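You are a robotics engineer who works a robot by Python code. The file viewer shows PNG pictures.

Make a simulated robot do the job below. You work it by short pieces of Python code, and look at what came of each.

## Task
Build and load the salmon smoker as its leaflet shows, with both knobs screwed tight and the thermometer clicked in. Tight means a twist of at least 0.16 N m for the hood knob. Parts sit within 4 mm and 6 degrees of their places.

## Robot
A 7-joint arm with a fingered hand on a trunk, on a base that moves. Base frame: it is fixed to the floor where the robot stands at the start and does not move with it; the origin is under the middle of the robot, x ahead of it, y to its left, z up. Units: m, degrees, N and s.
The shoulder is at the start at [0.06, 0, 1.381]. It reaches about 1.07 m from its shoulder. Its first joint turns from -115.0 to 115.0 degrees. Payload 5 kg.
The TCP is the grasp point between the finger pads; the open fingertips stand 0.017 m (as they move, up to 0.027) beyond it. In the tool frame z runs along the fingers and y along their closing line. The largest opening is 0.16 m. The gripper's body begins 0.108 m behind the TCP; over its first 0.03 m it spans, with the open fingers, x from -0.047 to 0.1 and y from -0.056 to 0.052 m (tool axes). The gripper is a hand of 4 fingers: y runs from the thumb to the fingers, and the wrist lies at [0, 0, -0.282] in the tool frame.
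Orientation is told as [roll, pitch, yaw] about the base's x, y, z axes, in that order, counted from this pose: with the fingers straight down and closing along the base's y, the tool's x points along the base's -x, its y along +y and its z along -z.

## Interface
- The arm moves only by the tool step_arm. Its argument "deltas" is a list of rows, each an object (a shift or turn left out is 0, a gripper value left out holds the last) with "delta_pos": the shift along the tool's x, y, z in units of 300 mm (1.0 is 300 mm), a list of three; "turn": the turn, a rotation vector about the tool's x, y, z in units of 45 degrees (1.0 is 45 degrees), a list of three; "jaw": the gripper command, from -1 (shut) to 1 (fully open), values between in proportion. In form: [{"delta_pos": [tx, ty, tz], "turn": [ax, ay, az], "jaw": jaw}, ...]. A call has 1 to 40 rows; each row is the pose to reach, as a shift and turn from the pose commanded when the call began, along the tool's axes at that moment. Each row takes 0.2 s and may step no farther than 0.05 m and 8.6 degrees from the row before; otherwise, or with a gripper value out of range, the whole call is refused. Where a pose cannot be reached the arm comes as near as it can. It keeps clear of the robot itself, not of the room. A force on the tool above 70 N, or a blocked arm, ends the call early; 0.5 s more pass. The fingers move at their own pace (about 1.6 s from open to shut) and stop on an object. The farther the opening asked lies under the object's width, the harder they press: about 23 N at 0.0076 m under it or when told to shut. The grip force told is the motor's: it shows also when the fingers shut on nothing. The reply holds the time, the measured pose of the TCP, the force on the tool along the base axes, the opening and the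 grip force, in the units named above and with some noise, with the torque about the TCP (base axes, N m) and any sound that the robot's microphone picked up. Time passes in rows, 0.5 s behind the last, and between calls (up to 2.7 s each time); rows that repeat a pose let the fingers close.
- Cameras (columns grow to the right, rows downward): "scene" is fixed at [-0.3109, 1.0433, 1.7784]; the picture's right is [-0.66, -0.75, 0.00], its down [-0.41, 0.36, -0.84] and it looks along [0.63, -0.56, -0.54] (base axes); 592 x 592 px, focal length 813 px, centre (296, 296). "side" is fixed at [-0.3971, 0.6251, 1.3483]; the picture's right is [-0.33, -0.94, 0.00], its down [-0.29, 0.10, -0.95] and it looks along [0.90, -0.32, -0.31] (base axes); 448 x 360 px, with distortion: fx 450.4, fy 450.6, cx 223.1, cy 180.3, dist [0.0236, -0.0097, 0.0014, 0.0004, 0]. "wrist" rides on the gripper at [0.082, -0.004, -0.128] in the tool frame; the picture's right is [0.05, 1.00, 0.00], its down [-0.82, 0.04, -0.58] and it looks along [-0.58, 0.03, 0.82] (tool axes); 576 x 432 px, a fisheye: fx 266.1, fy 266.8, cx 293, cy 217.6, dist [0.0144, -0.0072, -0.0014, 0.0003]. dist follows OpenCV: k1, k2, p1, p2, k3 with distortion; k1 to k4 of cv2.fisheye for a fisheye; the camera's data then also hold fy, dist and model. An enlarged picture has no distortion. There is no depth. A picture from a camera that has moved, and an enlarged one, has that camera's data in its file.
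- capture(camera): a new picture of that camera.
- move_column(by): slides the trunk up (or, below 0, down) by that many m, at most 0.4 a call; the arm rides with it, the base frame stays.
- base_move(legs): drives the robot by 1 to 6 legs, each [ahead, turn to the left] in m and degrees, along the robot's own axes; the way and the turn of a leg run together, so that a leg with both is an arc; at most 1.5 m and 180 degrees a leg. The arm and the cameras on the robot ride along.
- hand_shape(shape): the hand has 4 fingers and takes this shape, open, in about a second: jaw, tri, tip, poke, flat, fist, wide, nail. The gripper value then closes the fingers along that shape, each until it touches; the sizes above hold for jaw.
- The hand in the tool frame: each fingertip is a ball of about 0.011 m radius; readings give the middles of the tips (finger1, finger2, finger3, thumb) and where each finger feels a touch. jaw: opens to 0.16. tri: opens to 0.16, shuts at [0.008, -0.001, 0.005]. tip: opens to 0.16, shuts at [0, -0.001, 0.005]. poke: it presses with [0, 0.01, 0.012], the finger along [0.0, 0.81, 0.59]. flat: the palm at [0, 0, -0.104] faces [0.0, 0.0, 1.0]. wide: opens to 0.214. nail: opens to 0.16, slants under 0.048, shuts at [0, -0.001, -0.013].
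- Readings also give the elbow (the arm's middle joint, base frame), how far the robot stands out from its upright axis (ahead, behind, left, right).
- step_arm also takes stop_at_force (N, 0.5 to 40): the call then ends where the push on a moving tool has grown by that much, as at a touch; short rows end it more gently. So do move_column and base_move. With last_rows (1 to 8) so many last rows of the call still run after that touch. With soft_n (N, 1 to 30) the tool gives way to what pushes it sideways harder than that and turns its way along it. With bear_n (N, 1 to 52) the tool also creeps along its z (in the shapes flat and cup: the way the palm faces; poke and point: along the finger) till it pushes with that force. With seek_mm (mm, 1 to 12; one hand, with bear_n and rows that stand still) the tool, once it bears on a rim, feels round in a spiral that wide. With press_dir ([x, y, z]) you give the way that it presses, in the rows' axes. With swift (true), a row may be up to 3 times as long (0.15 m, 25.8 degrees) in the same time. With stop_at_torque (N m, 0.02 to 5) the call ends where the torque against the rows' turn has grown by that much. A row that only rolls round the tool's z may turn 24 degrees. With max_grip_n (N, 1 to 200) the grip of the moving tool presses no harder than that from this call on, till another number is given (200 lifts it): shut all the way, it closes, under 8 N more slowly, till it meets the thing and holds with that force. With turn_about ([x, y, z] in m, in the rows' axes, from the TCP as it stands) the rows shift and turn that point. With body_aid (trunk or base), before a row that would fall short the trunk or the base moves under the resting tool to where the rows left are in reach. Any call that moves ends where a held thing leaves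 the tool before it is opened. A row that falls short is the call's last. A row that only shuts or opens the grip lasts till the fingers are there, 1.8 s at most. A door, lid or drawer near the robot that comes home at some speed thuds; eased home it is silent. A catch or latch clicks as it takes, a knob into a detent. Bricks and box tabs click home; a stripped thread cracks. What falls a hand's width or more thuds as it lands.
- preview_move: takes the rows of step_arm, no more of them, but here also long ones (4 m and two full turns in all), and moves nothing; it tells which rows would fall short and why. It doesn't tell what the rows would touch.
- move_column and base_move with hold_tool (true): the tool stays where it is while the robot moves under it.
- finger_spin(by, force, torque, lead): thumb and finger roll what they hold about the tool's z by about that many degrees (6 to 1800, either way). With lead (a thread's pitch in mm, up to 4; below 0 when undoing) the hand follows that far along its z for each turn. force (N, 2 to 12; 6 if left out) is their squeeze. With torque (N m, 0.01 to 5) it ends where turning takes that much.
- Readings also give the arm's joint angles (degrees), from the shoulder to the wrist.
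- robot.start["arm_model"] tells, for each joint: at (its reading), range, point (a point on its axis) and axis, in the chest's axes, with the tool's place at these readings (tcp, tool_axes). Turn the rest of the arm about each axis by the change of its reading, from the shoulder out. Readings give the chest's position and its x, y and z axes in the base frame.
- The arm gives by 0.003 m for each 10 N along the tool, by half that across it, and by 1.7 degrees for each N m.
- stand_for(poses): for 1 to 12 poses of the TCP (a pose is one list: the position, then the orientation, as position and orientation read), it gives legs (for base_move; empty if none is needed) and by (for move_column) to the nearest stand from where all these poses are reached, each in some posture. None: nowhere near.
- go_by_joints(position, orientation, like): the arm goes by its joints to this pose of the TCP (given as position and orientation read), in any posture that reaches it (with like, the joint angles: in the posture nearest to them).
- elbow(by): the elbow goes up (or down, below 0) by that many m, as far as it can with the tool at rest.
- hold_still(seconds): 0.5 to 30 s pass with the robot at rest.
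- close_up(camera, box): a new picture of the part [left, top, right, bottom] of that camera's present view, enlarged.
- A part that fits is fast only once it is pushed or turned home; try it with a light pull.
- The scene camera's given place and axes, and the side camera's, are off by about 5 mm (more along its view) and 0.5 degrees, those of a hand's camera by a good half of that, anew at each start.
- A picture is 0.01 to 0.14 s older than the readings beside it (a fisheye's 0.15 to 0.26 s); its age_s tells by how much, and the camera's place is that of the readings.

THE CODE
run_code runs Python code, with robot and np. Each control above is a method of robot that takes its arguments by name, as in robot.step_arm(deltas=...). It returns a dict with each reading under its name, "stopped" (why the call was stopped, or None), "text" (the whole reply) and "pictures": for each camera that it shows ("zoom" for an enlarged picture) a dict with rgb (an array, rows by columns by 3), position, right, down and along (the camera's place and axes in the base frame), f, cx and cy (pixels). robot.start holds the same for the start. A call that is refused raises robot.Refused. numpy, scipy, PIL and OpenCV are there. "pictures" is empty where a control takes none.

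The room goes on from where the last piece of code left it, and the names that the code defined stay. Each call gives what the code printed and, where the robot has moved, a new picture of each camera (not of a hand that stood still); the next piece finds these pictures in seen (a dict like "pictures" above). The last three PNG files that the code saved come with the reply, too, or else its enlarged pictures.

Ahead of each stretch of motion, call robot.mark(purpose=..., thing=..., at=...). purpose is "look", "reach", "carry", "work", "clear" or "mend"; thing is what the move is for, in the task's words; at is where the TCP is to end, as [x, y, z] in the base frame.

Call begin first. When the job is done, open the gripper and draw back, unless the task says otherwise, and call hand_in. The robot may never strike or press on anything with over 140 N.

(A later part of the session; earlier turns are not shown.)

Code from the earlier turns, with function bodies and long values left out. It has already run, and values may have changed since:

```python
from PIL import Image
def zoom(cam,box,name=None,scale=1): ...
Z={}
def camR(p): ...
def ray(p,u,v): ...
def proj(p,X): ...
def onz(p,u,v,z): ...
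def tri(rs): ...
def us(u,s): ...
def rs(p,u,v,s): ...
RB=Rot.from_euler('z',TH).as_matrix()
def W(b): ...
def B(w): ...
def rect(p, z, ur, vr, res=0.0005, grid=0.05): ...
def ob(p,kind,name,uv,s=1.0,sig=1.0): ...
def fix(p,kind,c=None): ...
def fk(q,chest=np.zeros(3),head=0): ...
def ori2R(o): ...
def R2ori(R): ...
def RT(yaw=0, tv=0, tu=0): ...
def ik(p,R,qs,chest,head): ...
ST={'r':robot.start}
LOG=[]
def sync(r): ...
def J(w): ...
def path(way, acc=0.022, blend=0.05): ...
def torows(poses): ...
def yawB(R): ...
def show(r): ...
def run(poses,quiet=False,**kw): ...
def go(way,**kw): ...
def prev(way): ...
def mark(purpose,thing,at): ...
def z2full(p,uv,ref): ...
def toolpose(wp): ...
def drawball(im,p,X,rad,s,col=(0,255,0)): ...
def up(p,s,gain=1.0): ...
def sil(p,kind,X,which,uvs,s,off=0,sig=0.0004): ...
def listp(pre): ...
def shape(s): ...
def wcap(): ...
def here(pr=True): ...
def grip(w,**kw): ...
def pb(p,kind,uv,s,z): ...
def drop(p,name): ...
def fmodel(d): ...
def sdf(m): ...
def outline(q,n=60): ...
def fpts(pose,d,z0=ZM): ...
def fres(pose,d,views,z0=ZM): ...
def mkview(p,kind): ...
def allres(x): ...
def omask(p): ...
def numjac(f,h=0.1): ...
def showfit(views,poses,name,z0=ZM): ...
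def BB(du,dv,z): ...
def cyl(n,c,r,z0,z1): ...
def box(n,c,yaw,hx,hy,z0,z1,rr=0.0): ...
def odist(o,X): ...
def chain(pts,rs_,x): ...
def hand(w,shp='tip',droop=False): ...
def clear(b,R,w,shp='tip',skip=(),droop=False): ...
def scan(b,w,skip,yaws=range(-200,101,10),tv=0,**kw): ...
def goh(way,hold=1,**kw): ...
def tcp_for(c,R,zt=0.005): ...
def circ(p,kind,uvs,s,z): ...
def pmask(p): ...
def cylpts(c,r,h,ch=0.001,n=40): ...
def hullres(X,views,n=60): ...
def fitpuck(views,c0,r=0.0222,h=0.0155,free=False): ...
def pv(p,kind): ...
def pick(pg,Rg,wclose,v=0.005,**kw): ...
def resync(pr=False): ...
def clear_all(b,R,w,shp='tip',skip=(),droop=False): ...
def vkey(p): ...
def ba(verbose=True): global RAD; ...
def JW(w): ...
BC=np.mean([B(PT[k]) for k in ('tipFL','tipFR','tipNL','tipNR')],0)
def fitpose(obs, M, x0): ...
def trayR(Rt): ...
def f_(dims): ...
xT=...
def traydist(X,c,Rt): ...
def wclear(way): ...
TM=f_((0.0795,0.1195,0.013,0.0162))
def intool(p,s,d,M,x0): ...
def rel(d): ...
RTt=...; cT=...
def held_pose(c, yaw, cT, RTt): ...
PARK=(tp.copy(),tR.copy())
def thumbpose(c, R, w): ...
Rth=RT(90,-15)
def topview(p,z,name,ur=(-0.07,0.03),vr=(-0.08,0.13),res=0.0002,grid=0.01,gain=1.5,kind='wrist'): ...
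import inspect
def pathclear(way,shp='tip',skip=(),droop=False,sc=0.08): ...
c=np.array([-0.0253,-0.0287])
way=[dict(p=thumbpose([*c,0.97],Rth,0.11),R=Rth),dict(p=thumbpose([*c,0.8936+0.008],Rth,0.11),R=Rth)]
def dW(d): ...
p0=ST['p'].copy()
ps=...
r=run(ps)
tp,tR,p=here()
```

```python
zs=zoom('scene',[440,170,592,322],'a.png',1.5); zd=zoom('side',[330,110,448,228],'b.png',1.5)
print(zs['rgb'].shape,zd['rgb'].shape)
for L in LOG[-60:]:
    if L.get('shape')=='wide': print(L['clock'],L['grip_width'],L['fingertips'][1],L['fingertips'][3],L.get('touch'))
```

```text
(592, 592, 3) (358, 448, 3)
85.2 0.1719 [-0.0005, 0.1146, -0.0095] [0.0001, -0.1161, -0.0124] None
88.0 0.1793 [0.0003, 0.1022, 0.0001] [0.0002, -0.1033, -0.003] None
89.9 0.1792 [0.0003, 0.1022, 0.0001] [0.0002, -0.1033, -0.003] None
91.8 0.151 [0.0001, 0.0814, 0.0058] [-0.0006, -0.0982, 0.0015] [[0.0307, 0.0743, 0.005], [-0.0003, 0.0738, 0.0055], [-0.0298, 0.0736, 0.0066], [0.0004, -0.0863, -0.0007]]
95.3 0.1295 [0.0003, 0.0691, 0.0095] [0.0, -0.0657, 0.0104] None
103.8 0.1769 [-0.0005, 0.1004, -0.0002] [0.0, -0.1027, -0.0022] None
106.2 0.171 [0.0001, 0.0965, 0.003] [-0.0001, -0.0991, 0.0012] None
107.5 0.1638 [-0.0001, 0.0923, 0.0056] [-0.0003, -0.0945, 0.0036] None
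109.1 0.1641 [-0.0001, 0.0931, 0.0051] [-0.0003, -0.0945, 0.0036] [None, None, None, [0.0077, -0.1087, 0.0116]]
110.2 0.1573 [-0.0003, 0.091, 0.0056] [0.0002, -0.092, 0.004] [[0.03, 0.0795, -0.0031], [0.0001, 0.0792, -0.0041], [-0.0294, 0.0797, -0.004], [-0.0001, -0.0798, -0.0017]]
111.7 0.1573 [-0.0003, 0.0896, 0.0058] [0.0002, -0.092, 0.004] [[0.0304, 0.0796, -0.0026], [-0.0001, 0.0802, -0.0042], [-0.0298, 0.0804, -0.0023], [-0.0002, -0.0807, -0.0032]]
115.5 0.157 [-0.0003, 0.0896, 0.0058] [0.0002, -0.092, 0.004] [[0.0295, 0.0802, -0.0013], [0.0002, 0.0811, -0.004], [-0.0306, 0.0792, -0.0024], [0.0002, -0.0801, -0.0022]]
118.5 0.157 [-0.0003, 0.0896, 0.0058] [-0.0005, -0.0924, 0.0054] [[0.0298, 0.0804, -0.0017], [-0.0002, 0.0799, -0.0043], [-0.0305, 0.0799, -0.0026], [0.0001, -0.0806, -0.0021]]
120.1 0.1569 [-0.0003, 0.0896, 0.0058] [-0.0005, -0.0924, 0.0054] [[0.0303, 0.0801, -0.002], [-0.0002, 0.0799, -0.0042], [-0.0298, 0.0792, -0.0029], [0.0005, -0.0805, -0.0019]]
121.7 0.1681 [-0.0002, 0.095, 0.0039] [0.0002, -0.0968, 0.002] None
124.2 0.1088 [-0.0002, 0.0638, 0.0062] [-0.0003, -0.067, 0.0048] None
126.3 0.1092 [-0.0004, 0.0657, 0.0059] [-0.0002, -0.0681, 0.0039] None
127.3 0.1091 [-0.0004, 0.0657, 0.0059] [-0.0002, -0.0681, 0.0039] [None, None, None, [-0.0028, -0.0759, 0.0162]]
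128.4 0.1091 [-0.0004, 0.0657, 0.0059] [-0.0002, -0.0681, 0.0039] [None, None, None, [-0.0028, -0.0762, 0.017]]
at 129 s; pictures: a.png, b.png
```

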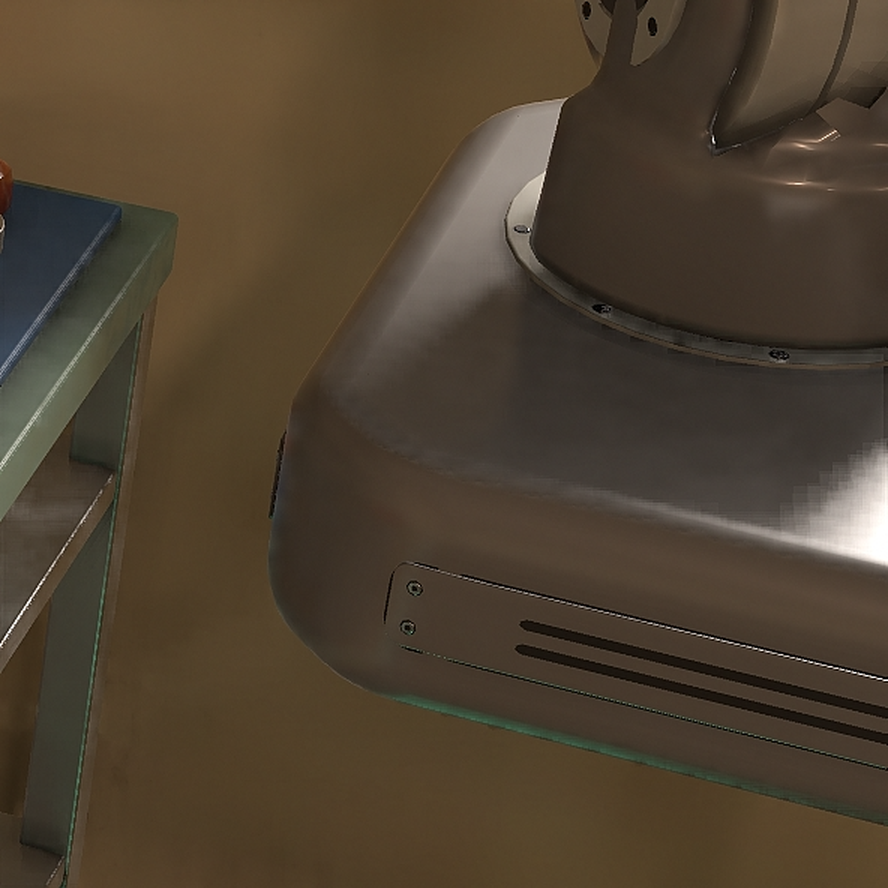

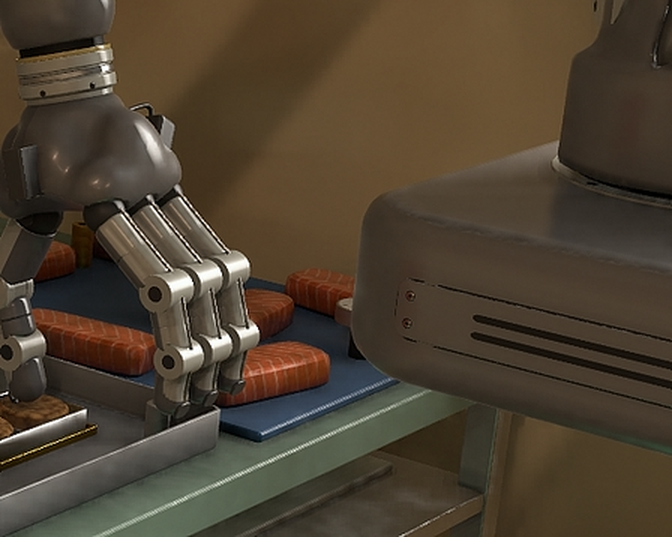

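```python
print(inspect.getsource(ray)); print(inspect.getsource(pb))
a=fix(zs,'scene'); b=fix(zd,'side')
for u1,u2 in [((414,588),(411,296)),((407,628),(407,323)),((522,625),(474,318))]:
    X,e=tri([ray(a,np.array(u1)/1.5),ray(b,np.array(u2)/1.5)]); print(B(X),e)
```

```text
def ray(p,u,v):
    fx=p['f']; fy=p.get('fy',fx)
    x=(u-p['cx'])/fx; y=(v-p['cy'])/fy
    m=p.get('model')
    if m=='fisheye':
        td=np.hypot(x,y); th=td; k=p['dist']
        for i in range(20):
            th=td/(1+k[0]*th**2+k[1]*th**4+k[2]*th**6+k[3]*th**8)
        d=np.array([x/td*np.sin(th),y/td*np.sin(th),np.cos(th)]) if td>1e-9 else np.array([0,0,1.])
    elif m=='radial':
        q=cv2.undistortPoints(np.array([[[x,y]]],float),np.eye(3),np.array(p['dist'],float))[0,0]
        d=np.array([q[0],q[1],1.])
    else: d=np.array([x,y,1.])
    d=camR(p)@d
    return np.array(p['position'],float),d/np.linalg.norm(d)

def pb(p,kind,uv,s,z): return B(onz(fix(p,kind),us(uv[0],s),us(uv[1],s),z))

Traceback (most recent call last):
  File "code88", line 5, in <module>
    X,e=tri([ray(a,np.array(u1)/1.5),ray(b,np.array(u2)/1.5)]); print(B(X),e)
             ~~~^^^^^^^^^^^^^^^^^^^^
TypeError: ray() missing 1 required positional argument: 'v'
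at 129 s; pictures: none, as the robot has not moved
```

```python
for u1,u2 in [((414,588),(411,296)),((407,628),(407,323)),((522,625),(474,318))]:
    X,e=tri([ray(a,*(np.array(u1)/1.5)),ray(b,*(np.array(u2)/1.5))]); print(B(X),e)
o,d=ray(b,352/1.5,320/1.5)
for v in (0.12,0.08,0.04):
    ob_=B(o); db=RB.T@d; print(ob_+db*(v-ob_[1])/db[1])
```

```text
[-0.3772  0.1764  1.0807] [0.00039168541914483165, 0.0003916854191444491]
[-0.3775  0.1777  1.0682] [0.0004937623074361069, 0.0004937623074361489]
[-0.4087  0.1795  1.0786] [0.0002621192392603881, 0.0002621192392600851]
[-0.3211  0.12    1.0442]
[-0.3001  0.08    1.0307]
[-0.2792  0.04    1.0172]
at 129 s; pictures: none, as the robot has not moved
```

```python
Rp=RT(90,-10)
def thp(c,R=Rp): return W(c)-R@np.array([0,-0.0968,0.002])
resync()
c=np.array([-0.0255,-0.029]); zt=0.8835+0.0126
way=[dict(p=ST['p']+dW([-0.002,0,0.012]),v=0.012),dict(p=thp([*c,zt+0.006]),R=Rp,jaw=JW(0.168),v=0.008)]
pathclear(way,'wide',sc=0.107)
mark('mend','wood puck',thp([*c,zt]))
r=goh(way,2)
tp,tR,p=here()
print('thumb',B(tp+tR@np.array(r['fingertips'][3])),r['fingertips'])
topview(p,0.8835,'b.png')
```

```text
path clearance 46.5 mm tipNR row 0
t 130.3 B [-0.1214 -0.0293  0.9217] yaw 89.8 z [-0.179  0.001 -0.984] F [0.9, -0.7, 0.3] T [0.02, 0.02, -0.01] w 0.1629 gf 0.1 stop None
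   q [57.0, 44.1, 61.1, 136.5, -71.0, 55.6, -147.3] elb [-0.25 -0.23  1.48] chestz 1.2202 ['mean force: [0.0, -0.22, -0.09]', "joints allow a turn about the tool's z of: [360.0, -20.0]"]
actual B [-0.1216 -0.0289  0.9218] yaw 89.89 z [-0.1786  0.0028 -0.9839]  cmd [-0.1205 -0.029   0.9209]
thumb [-0.0276 -0.0292  0.9027] [[0.0299, 0.0933, 0.0036], [-0.0003, 0.0936, 0.0044], [-0.0302, 0.0937, 0.0042], [0.0001, -0.0959, 0.002]]
at 130 s; pictures: scene, wrist, side, b.png
```

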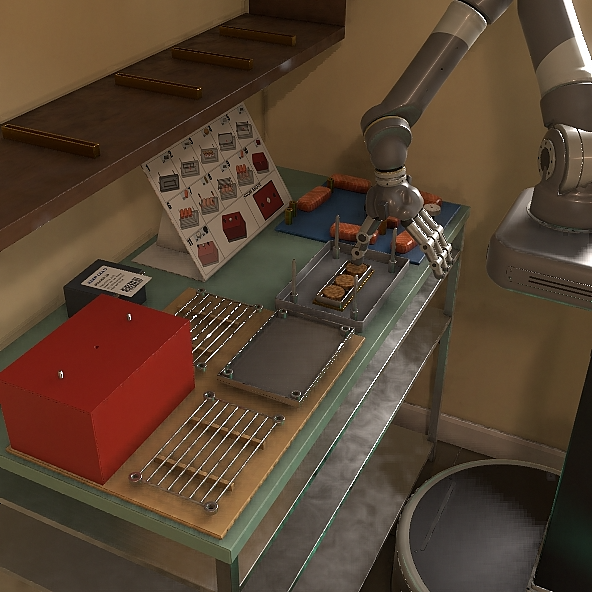

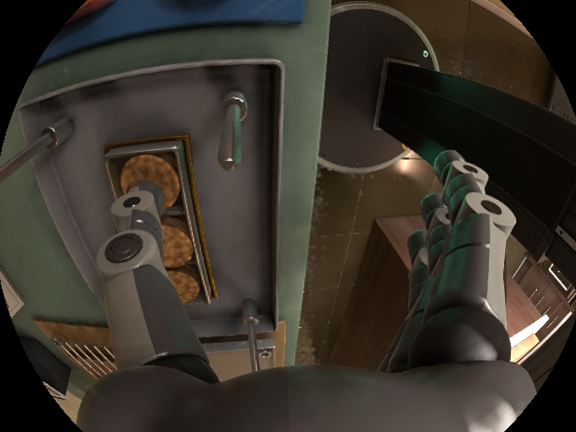

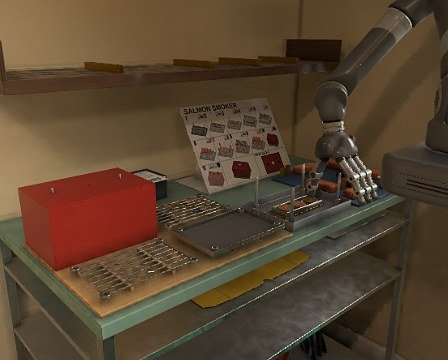

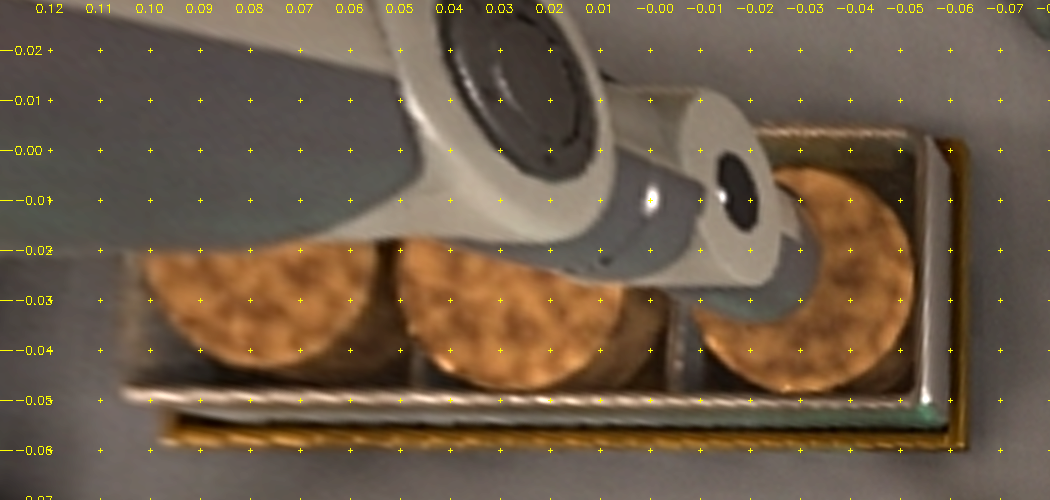

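```python
def drag(d,depth=0.012,press=0.0009):
    r=go([dict(p=ST['p']+dW([0,0,-depth]),v=0.003)],stop_at_force=2.5,quiet=True)
    print(r['stopped'],r.get('touch'),r['fingertips'][3],r['contact_force'])
    if not r['stopped'] or not r.get('touch'): return r
    p0=ST['p'].copy()
    ps=[(p0+dW([0,0,-press]),ST['R'],ST['jaw'])]+[(p0+dW([d[0]*k/3,d[1]*k/3,-press]),ST['R'],ST['jaw']) for k in (1,2,3)]
    return run(ps)
r=drag([0.004,0.0037])
tp,tR,p=here()
print('thumb',B(tp+tR@np.array(r['fingertips'][3])))
topview(p,0.8835,'b.png')
```

```text
stopped in row 4: the force on the tool changed by as much as was asked; the commanded pose now lies on the row's line, as far along as the tool got [None, None, None, [-0.0009, -0.0986, 0.0131]] [-0.0007, -0.0965, 0.0019] [0.4, -0.2, 0.9]
t 132.7 B [-0.1163 -0.025   0.9148] yaw 89.8 z [-0.175 -0.003 -0.984] F [-0.2, -0.4, 2.7] T [0.11, -0.22, -0.06] w 0.1676 gf 0.1 stop None
   q [55.2, 45.0, 59.6, 136.0, -72.0, 54.7, -145.6] elb [-0.24 -0.23  1.48] chestz 1.2202 ['touch: [-, -, -, [0.0001, -0.1023, 0.0121]]', "joints allow a turn about the tool's z of: [360.0, -30.0]"]
actual B [-0.1165 -0.0244  0.9134] yaw 89.87 z [-0.173   0.0028 -0.9849]  cmd [-0.1162 -0.0267  0.9145]
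thumb [-0.022  -0.0245  0.8945]
at 133 s; pictures: scene, wrist, side, b.png
```

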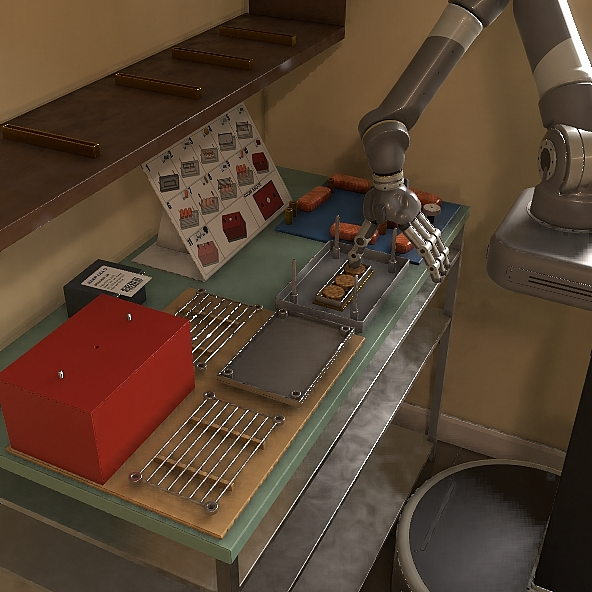

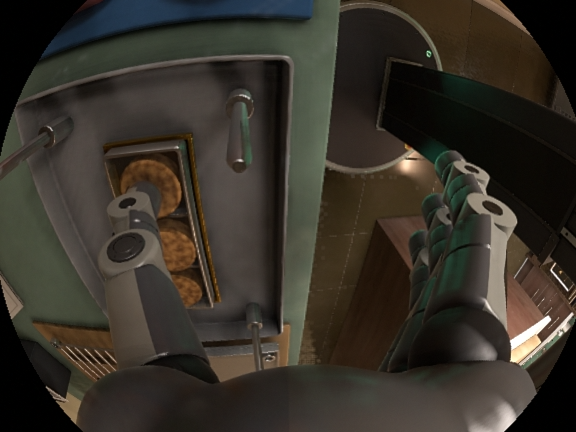

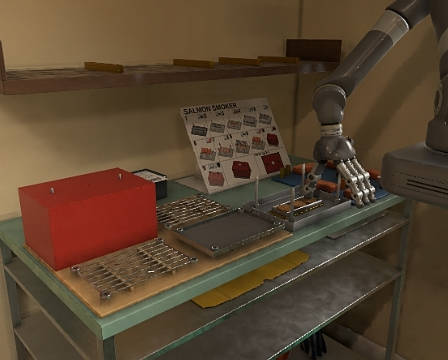

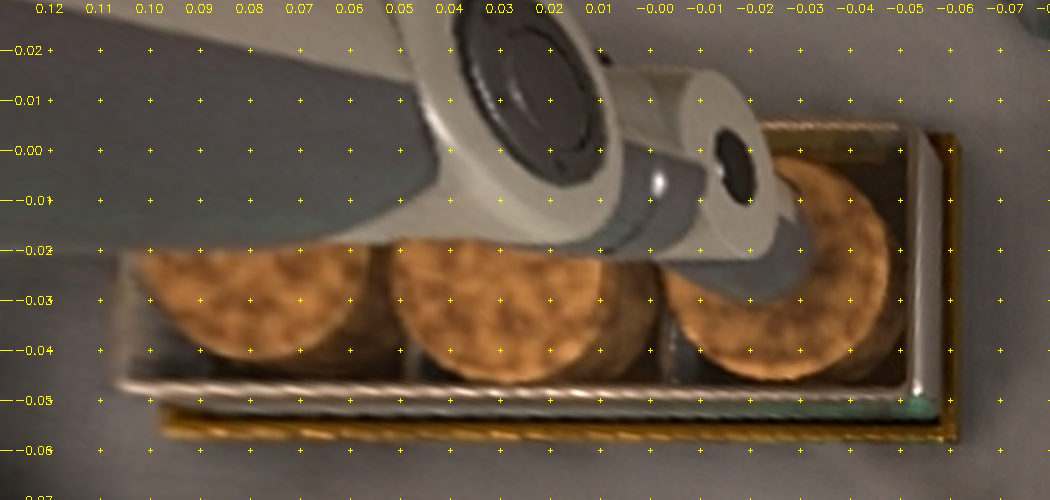

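```python
p0=ST['p'].copy()
pm=p0+dW([-0.006+0.0015,0.030+0.0255,0.0]) 
way=[dict(p=p0+dW([0.0022,-0.0005,0]),v=0.0015,b=0),dict(p=p0+dW([0.0022,-0.0005,0.012]),v=0.008,b=0.004),dict(p=pm+dW([0,0,0.012]),b=0.006),dict(p=pm+dW([0,0,0.006]),v=0.006)]
pathclear(way,'wide',sc=0.107)
mark('mend','wood puck',pm)
r=goh(way,1)
tp,tR,p=here()
print('thumb',B(tp+tR@np.array(r['fingertips'][3])))
topview(p,0.8835,'b.png')
```

```text
path clearance 44.2 mm tipNR row 0
t 134.6 B [-0.1218  0.0305  0.92  ] yaw 89.8 z [-0.181 -0.001 -0.984] F [-0.4, 0.6, -0.1] T [-0.04, -0.01, 0.02] w 0.1665 gf 0.1 stop None
   q [47.7, 45.1, 61.2, 136.2, -70.2, 54.8, -138.2] elb [-0.22 -0.2   1.48] chestz 1.2202 ["joints allow a turn about the tool's z of: [360.0, -30.0]"]
actual B [-0.1214  0.0309  0.9188] yaw 89.81 z [-0.1794  0.0017 -0.9838]  cmd [-0.1207  0.0288  0.9205]
thumb [-0.0263  0.0306  0.8993]
at 135 s; pictures: scene, wrist, side, b.png
```

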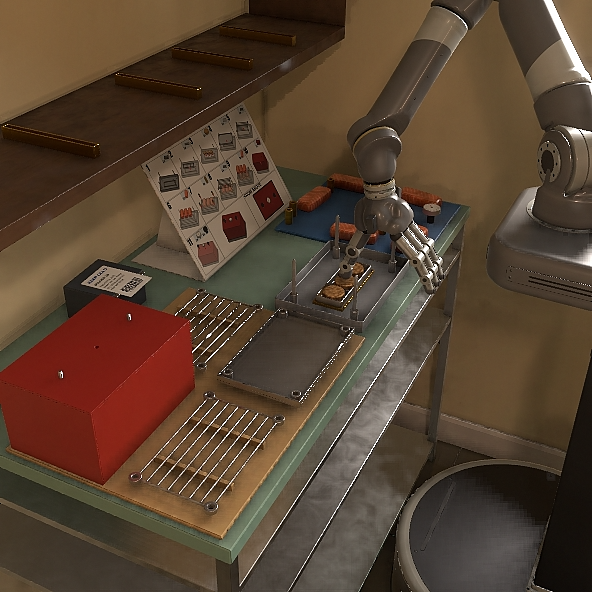

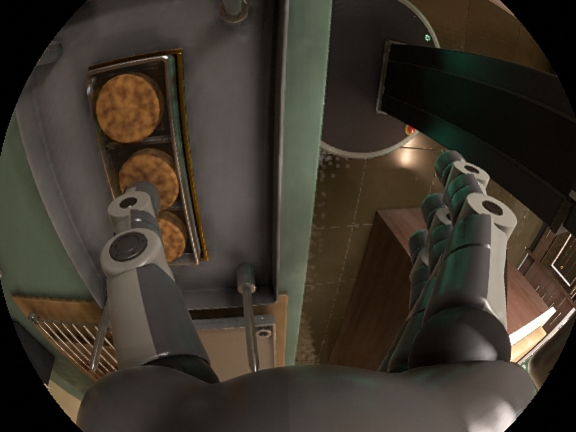

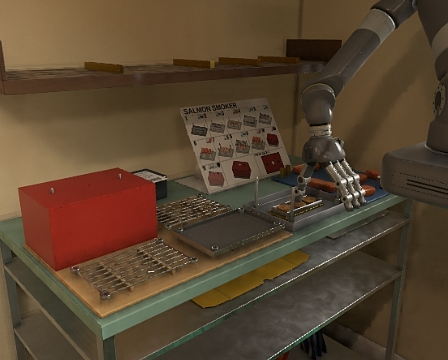

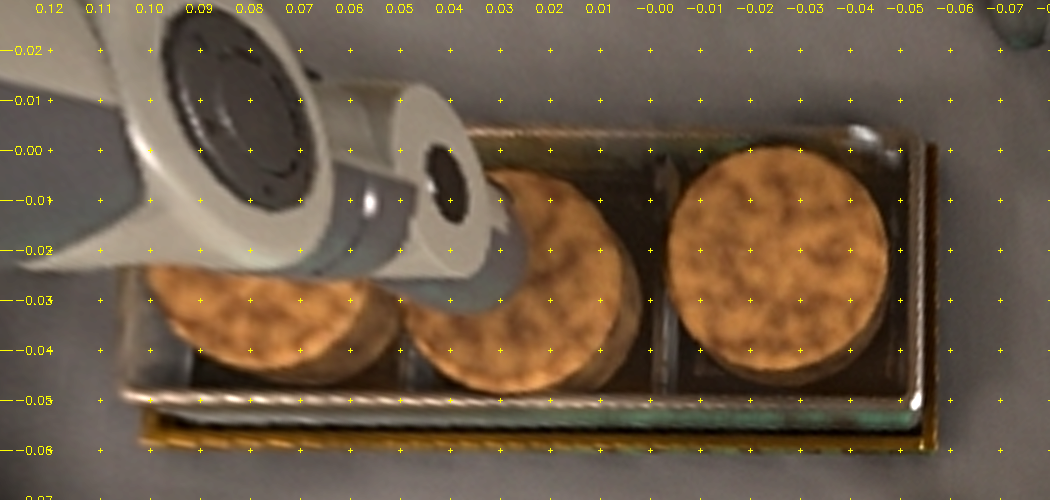

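```python
r=drag([0.005,-0.002])
tp,tR,p=here()
print('thumb',B(tp+tR@np.array(r['fingertips'][3])))
topview(p,0.8835,'b.png')
```

```text
stopped in row 3: the force on the tool changed by as much as was asked; the commanded pose now lies on the row's line, as far along as the tool got [None, None, None, [0.0002, -0.0992, 0.013]] [0.0, -0.0971, 0.0021] [0.8, -0.3, 1.7]
t 136.9 B [-0.1159  0.0277  0.9136] yaw 90.0 z [-0.175 -0.002 -0.985] F [-0.6, 0.6, 1.9] T [0.07, -0.18, 0.09] w 0.1671 gf 0.1 stop None
   q [47.1, 45.7, 60.0, 135.6, -71.1, 54.0, -137.9] elb [-0.21 -0.2   1.48] chestz 1.2202 ['touch: [-, -, -, [-0.0005, -0.0979, 0.0131]]', "joints allow a turn about the tool's z of: [360.0, -30.0]"]
actual B [-0.1164  0.0284  0.9141] yaw 90.04 z [-0.1717  0.0018 -0.9851]  cmd [-0.1152  0.0278  0.9138]
thumb [-0.022   0.0283  0.8964]
at 137 s; pictures: scene, wrist, side, b.png
```

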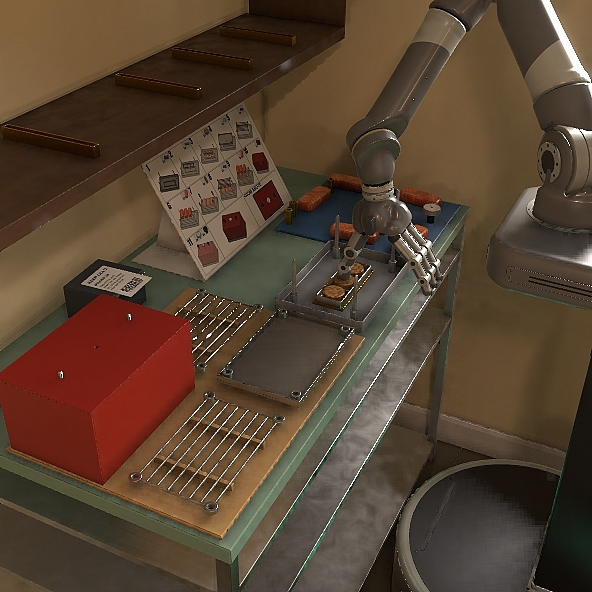

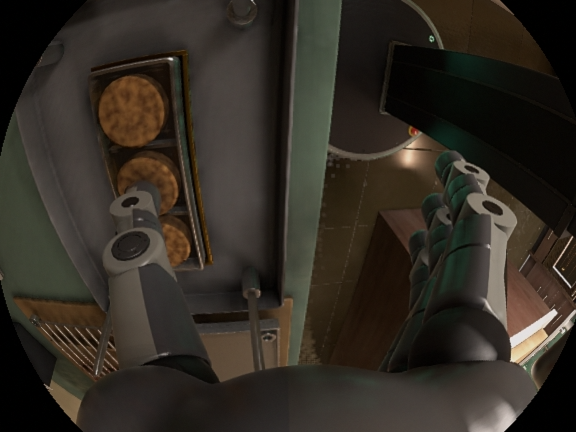

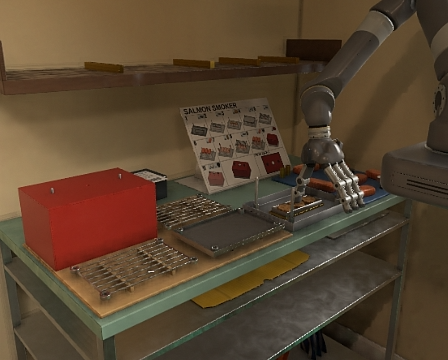

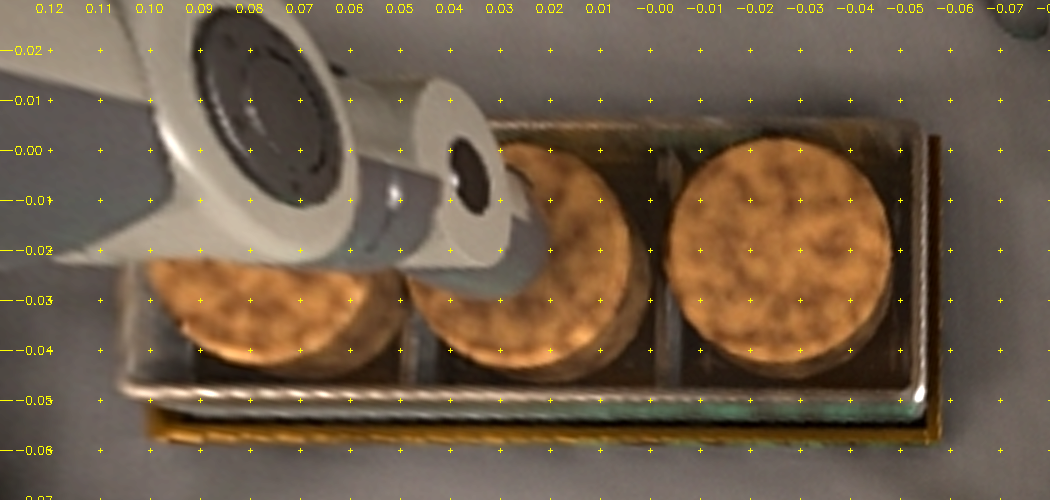

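```python
print(PARK if not isinstance(PARK,tuple) else [B(PARK[0]),yawB(PARK[1])]); print(TM); print(xT,cT,RTt)
Rg=RT(89.7)
way=[dict(p=ST['p']+dW([0,0,0.06]),v=0.03,b=0.04),dict(p=W([-0.07,0.16,1.02]),R=RT(89.8,-4),b=0.06),dict(p=W([-0.0333,0.3127,0.99]),R=Rg,b=0.05),dict(p=W([-0.0333,0.3127,0.925]),v=0.025)]
if pathclear(way,'wide',sc=0.107)>0.015:
    mark('reach','drip tray',W([-0.0333,0.3127,0.8895]))
    r=goh(way,1)
    tp,tR,p=here()
    z=zoom('wrist',[100,0,480,330],'a.png',2)
```

```text
[array([-0.0329,  0.3126,  0.8898]), np.float64(89.81804263317238)]
{'tNL': (-0.0795, 0.1195, 0.013), 'bNL': (-0.0795, 0.1195, 0), 'eNL': (-0.06585, 0.106, 0.0162), 'tFL': (0.0795, 0.1195, 0.013), 'bFL': (0.0795, 0.1195, 0), 'eFL': (0.06585, 0.106, 0.0162), 'tFR': (0.0795, -0.1195, 0.013), 'bFR': (0.0795, -0.1195, 0), 'eFR': (0.06585, -0.106, 0.0162), 'tNR': (-0.0795, -0.1195, 0.013), 'bNR': (-0.0795, -0.1195, 0), 'eNR': (-0.06585, -0.106, 0.0162)}
[-0.0493  0.111   0.9356  0.1004  0.6864 -0.116 ] [-0.0007 -0.0001  0.0095] [[-0.0008 -1.      0.0028]
 [-1.      0.0008 -0.0017]
 [ 0.0017 -0.0028 -1.    ]]
path clearance 27.8 mm tipFL row 4
t 139.8 B [-0.0347  0.3132  0.9241] yaw 90.1 z [-0.002 -0.002 -1.   ] F [0.3, 0.1, -0.5] T [0.01, 0.02, 0.0] w 0.1672 gf 0.0 stop None
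   q [2.7, 52.8, 55.8, 110.1, -73.6, 60.0, -113.7] elb [-0.11  0.    1.44] chestz 1.2201 ["joints allow a turn about the tool's z of: [360.0, -60.0]"]
actual B [-0.0357  0.3135  0.924 ] yaw 90.17 z [-0.0033 -0.0015 -1.    ]  cmd [-0.0333  0.3127  0.925 ]
at 140 s; pictures: scene, wrist, side, a.png
```

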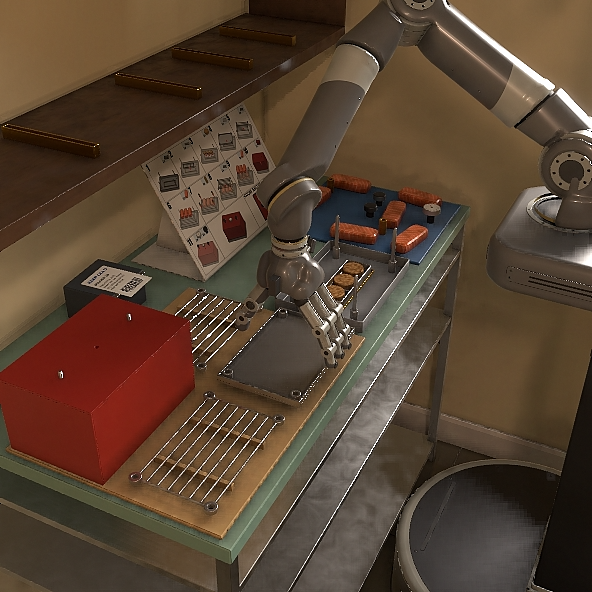

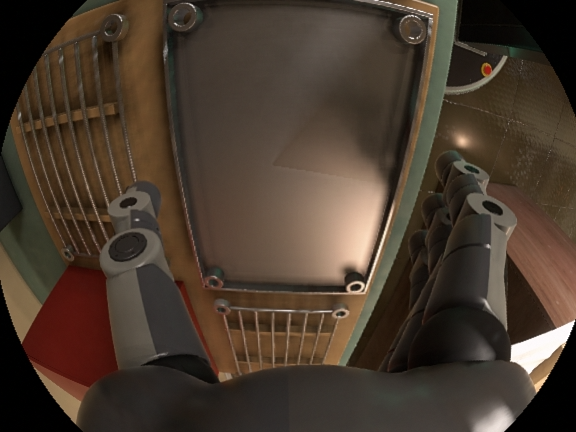

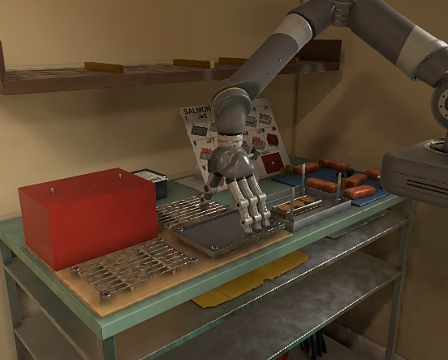

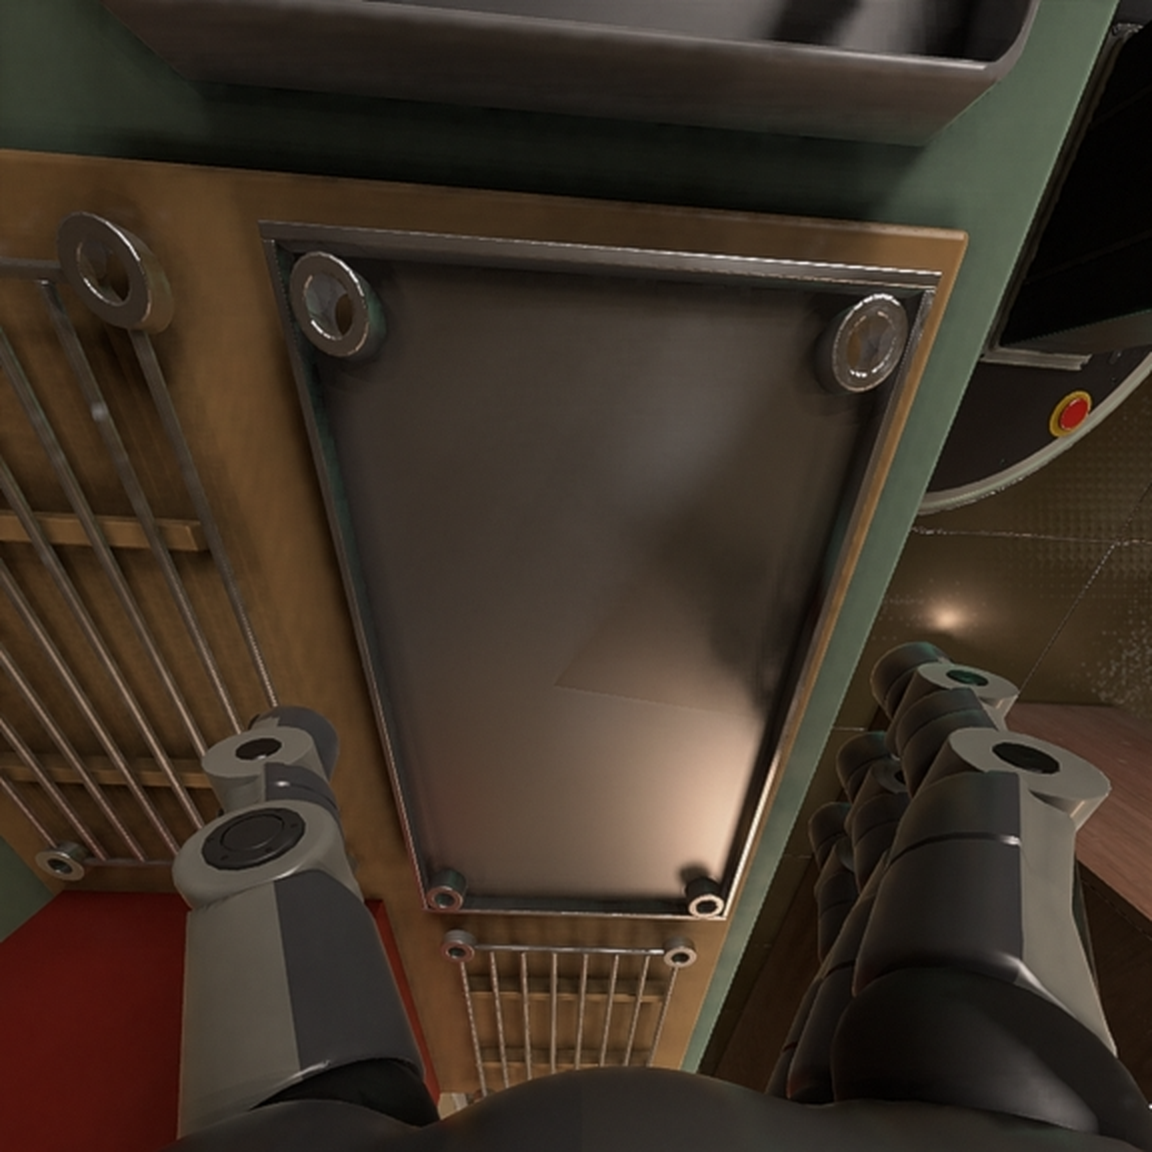

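```python
Z['t2']=z
d=dict(eFR=(329,304),eNR=(869,342),eNL=(706,905),eFL=(445,897),tFR=(259,223),tNR=(942,272),tNL=(726,919),tFL=(424,910))
x=fitpose([(z,'wrist',2,d)],TM,[-0.033,0.3127,0.8797,0,0,0]); print(x[:3],np.degrees(x[3:]))
print('tool',B(tp),yawB(tR)); print('in tool',tR.T@(W(x[:3])-tp))
for n,uv in dict(r2NR=(100,268),r2FL=(60,864),r1FR=(458,950),r1NR=(680,957)).items(): print(n,pb(z,'wrist',uv,2,0.886))
```

```text
res mm [ 0.1  0.3  0.   0.   0.2  0.4  0.2  0.3 -0.1 -0.3 -0.2 -0.1 -0.2 -0.2 -0.1 -0.4]
[-0.0332  0.3121  0.8792] [-0.082   0.2839 -0.0414]
tool [-0.0357  0.3135  0.924 ] 90.17112473492116
in tool [ 0.0013 -0.0027  0.0447]
r2NR [0.0906 0.2008 0.886 ]
r2FL [0.2228 0.4115 0.886 ]
r1FR [0.035  0.4743 0.886 ]
r1NR [-0.0961  0.4761  0.886 ]
at 140 s; pictures: none, as the robot has not moved
```

```python
resync()
pg=W([-0.0332,0.3121,0.8891]); Rg=RT(89.96)
r=go([dict(p=pg+dW([0,0,0.018]),R=Rg,v=0.012,b=0.005),dict(p=pg,v=0.006)],stop_at_force=6)
if not r['stopped']:
    r=run([(ST['p'],ST['R'],JW(0.164))]*2)
tp,tR,p=here(); print(r['fingertips'],r.get('touch'))
z=zoom('wrist',[100,0,480,330],'a.png',2)
```

```text
t 141.6 B [-0.0339  0.3118  0.8882] yaw 89.7 z [-0.003 -0.002 -1.   ] F [-0.3, -0.6, 0.6] T [0.01, -0.01, -0.02] w 0.1672 gf 0.1 stop None
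   q [0.8, 55.8, 52.3, 109.7, -76.3, 56.4, -110.2] elb [-0.1   0.01  1.42] chestz 1.2201 ["joints allow a turn about the tool's z of: [360.0, -60.0]"]
t 142.5 B [-0.0338  0.3117  0.8886] yaw 89.7 z [-0.002 -0.002 -1.   ] F [0.8, -0.5, 0.7] T [-0.01, -0.04, 0.01] w 0.162 gf 3.8 stop None
   q [0.8, 55.7, 52.3, 109.8, -76.3, 56.4, -110.1] elb [-0.1   0.01  1.42] chestz 1.2201 ['mean force: [0.53, 0.09, -0.14]', 'touch: [-, -, -, [0.0008, -0.0797, -0.0041]]', "joints allow a turn about the tool's z of: [360.0, -60.0]"]
actual B [-0.034   0.3117  0.8882] yaw 89.84 z [ 0.001  -0.0007 -1.    ]  cmd [-0.0332  0.3121  0.8891]
[[0.0301, 0.0933, 0.0051], [0.0, 0.0937, 0.0054], [-0.03, 0.0928, 0.0054], [0.0, -0.0955, 0.0027]] [None, None, None, [0.0008, -0.0797, -0.0041]]
at 143 s; pictures: scene, wrist, side, a.png
```

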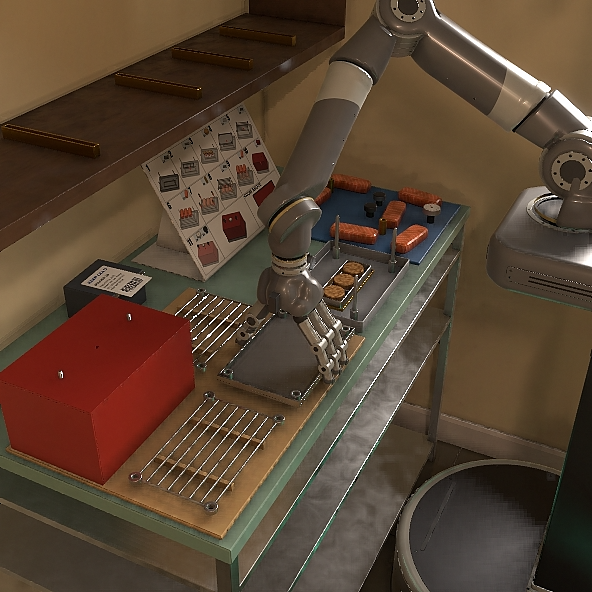

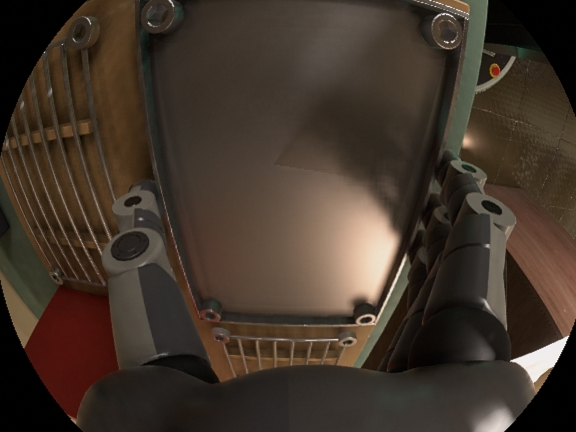

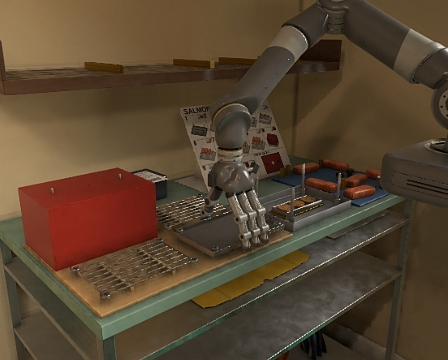

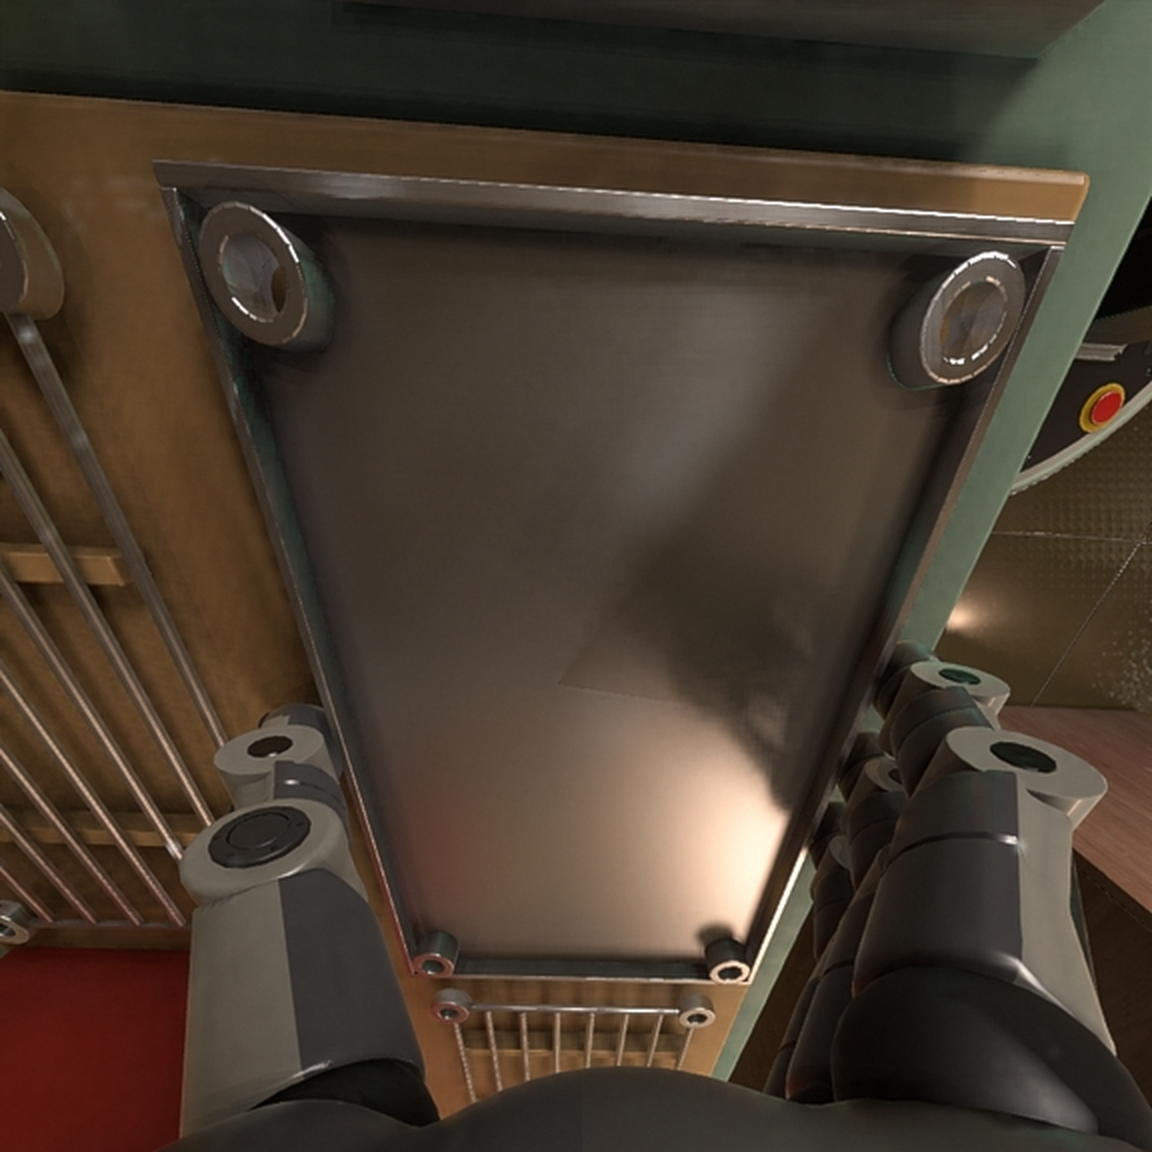

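```python
p1=ST['p']+dW([0.0009,0.0003,0.0006])
r=run([(p1,ST['R'],JW(0.164)),(p1,ST['R'],-1),(p1,ST['R'],-1)],max_grip_n=14)
print(r['fingertips'],r.get('touch'))
mark('carry','drip tray',W([BC[0],BC[1],0.90]))
r=goh([dict(p=p1+dW([0,0,0.012]),v=0.005)],2)
print(r['fingertips'],r.get('touch'))
tp,tR,p=here()
z=zoom('wrist',[100,0,480,330],'a.png',2)
```

```text
t 143.6 B [-0.0327  0.3123  0.89  ] yaw 89.6 z [ 0.003 -0.    -1.   ] F [0.9, -1.0, -0.3] T [0.11, -0.11, -0.04] w 0.1553 gf 14.0 stop None
   q [0.8, 55.6, 52.3, 109.8, -76.3, 56.4, -110.0] elb [-0.1   0.01  1.42] chestz 1.2201 ['mean force: [-0.59, -0.27, -0.07]', 'touch: [[0.0303, 0.0775, -0.0012], [-0.0003, 0.0786, -0.0027], [-0.0302, 0.0783, -0.0037], [-0.0002, -0.0826, -0.0027]]', "joints allow a turn about the tool's z of: [360.0, -60.0]"]
[[0.0299, 0.0865, 0.006], [-0.0001, 0.0886, 0.0071], [-0.0305, 0.0881, 0.0052], [-0.0002, -0.0935, 0.0027]] [[0.0303, 0.0775, -0.0012], [-0.0003, 0.0786, -0.0027], [-0.0302, 0.0783, -0.0037], [-0.0002, -0.0826, -0.0027]]
t 144.8 B [-0.0324  0.3117  0.9022] yaw 89.7 z [-0.    -0.003 -1.   ] F [0.2, 0.2, -3.6] T [-0.01, 0.05, 0.0] w 0.1547 gf 14.2 stop None
   q [1.5, 54.5, 53.4, 109.8, -75.0, 57.5, -111.6] elb [-0.1   0.01  1.42] chestz 1.2201 ['mean force: [-0.3, -0.51, -3.59]', 'touch: [[0.0305, 0.0781, -0.0006], [-0.0001, 0.0777, -0.0018], [-0.0298, 0.0785, -0.0018], [-0.0004, -0.0819, -0.0024]]', "joints allow a turn about the tool's z of: [360.0, -60.0]"]
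[[0.0299, 0.0865, 0.006], [-0.0001, 0.087, 0.0059], [-0.03, 0.0884, 0.0067], [0.0004, -0.0934, 0.0024]] [[0.0305, 0.0781, -0.0006], [-0.0001, 0.0777, -0.0018], [-0.0298, 0.0785, -0.0018], [-0.0004, -0.0819, -0.0024]]
actual B [-0.0336  0.3137  0.9032] yaw 89.74 z [ 0.0009  0.0018 -1.    ]  cmd [-0.0323  0.3124  0.9017]
at 145 s; pictures: scene, wrist, side, a.png
```

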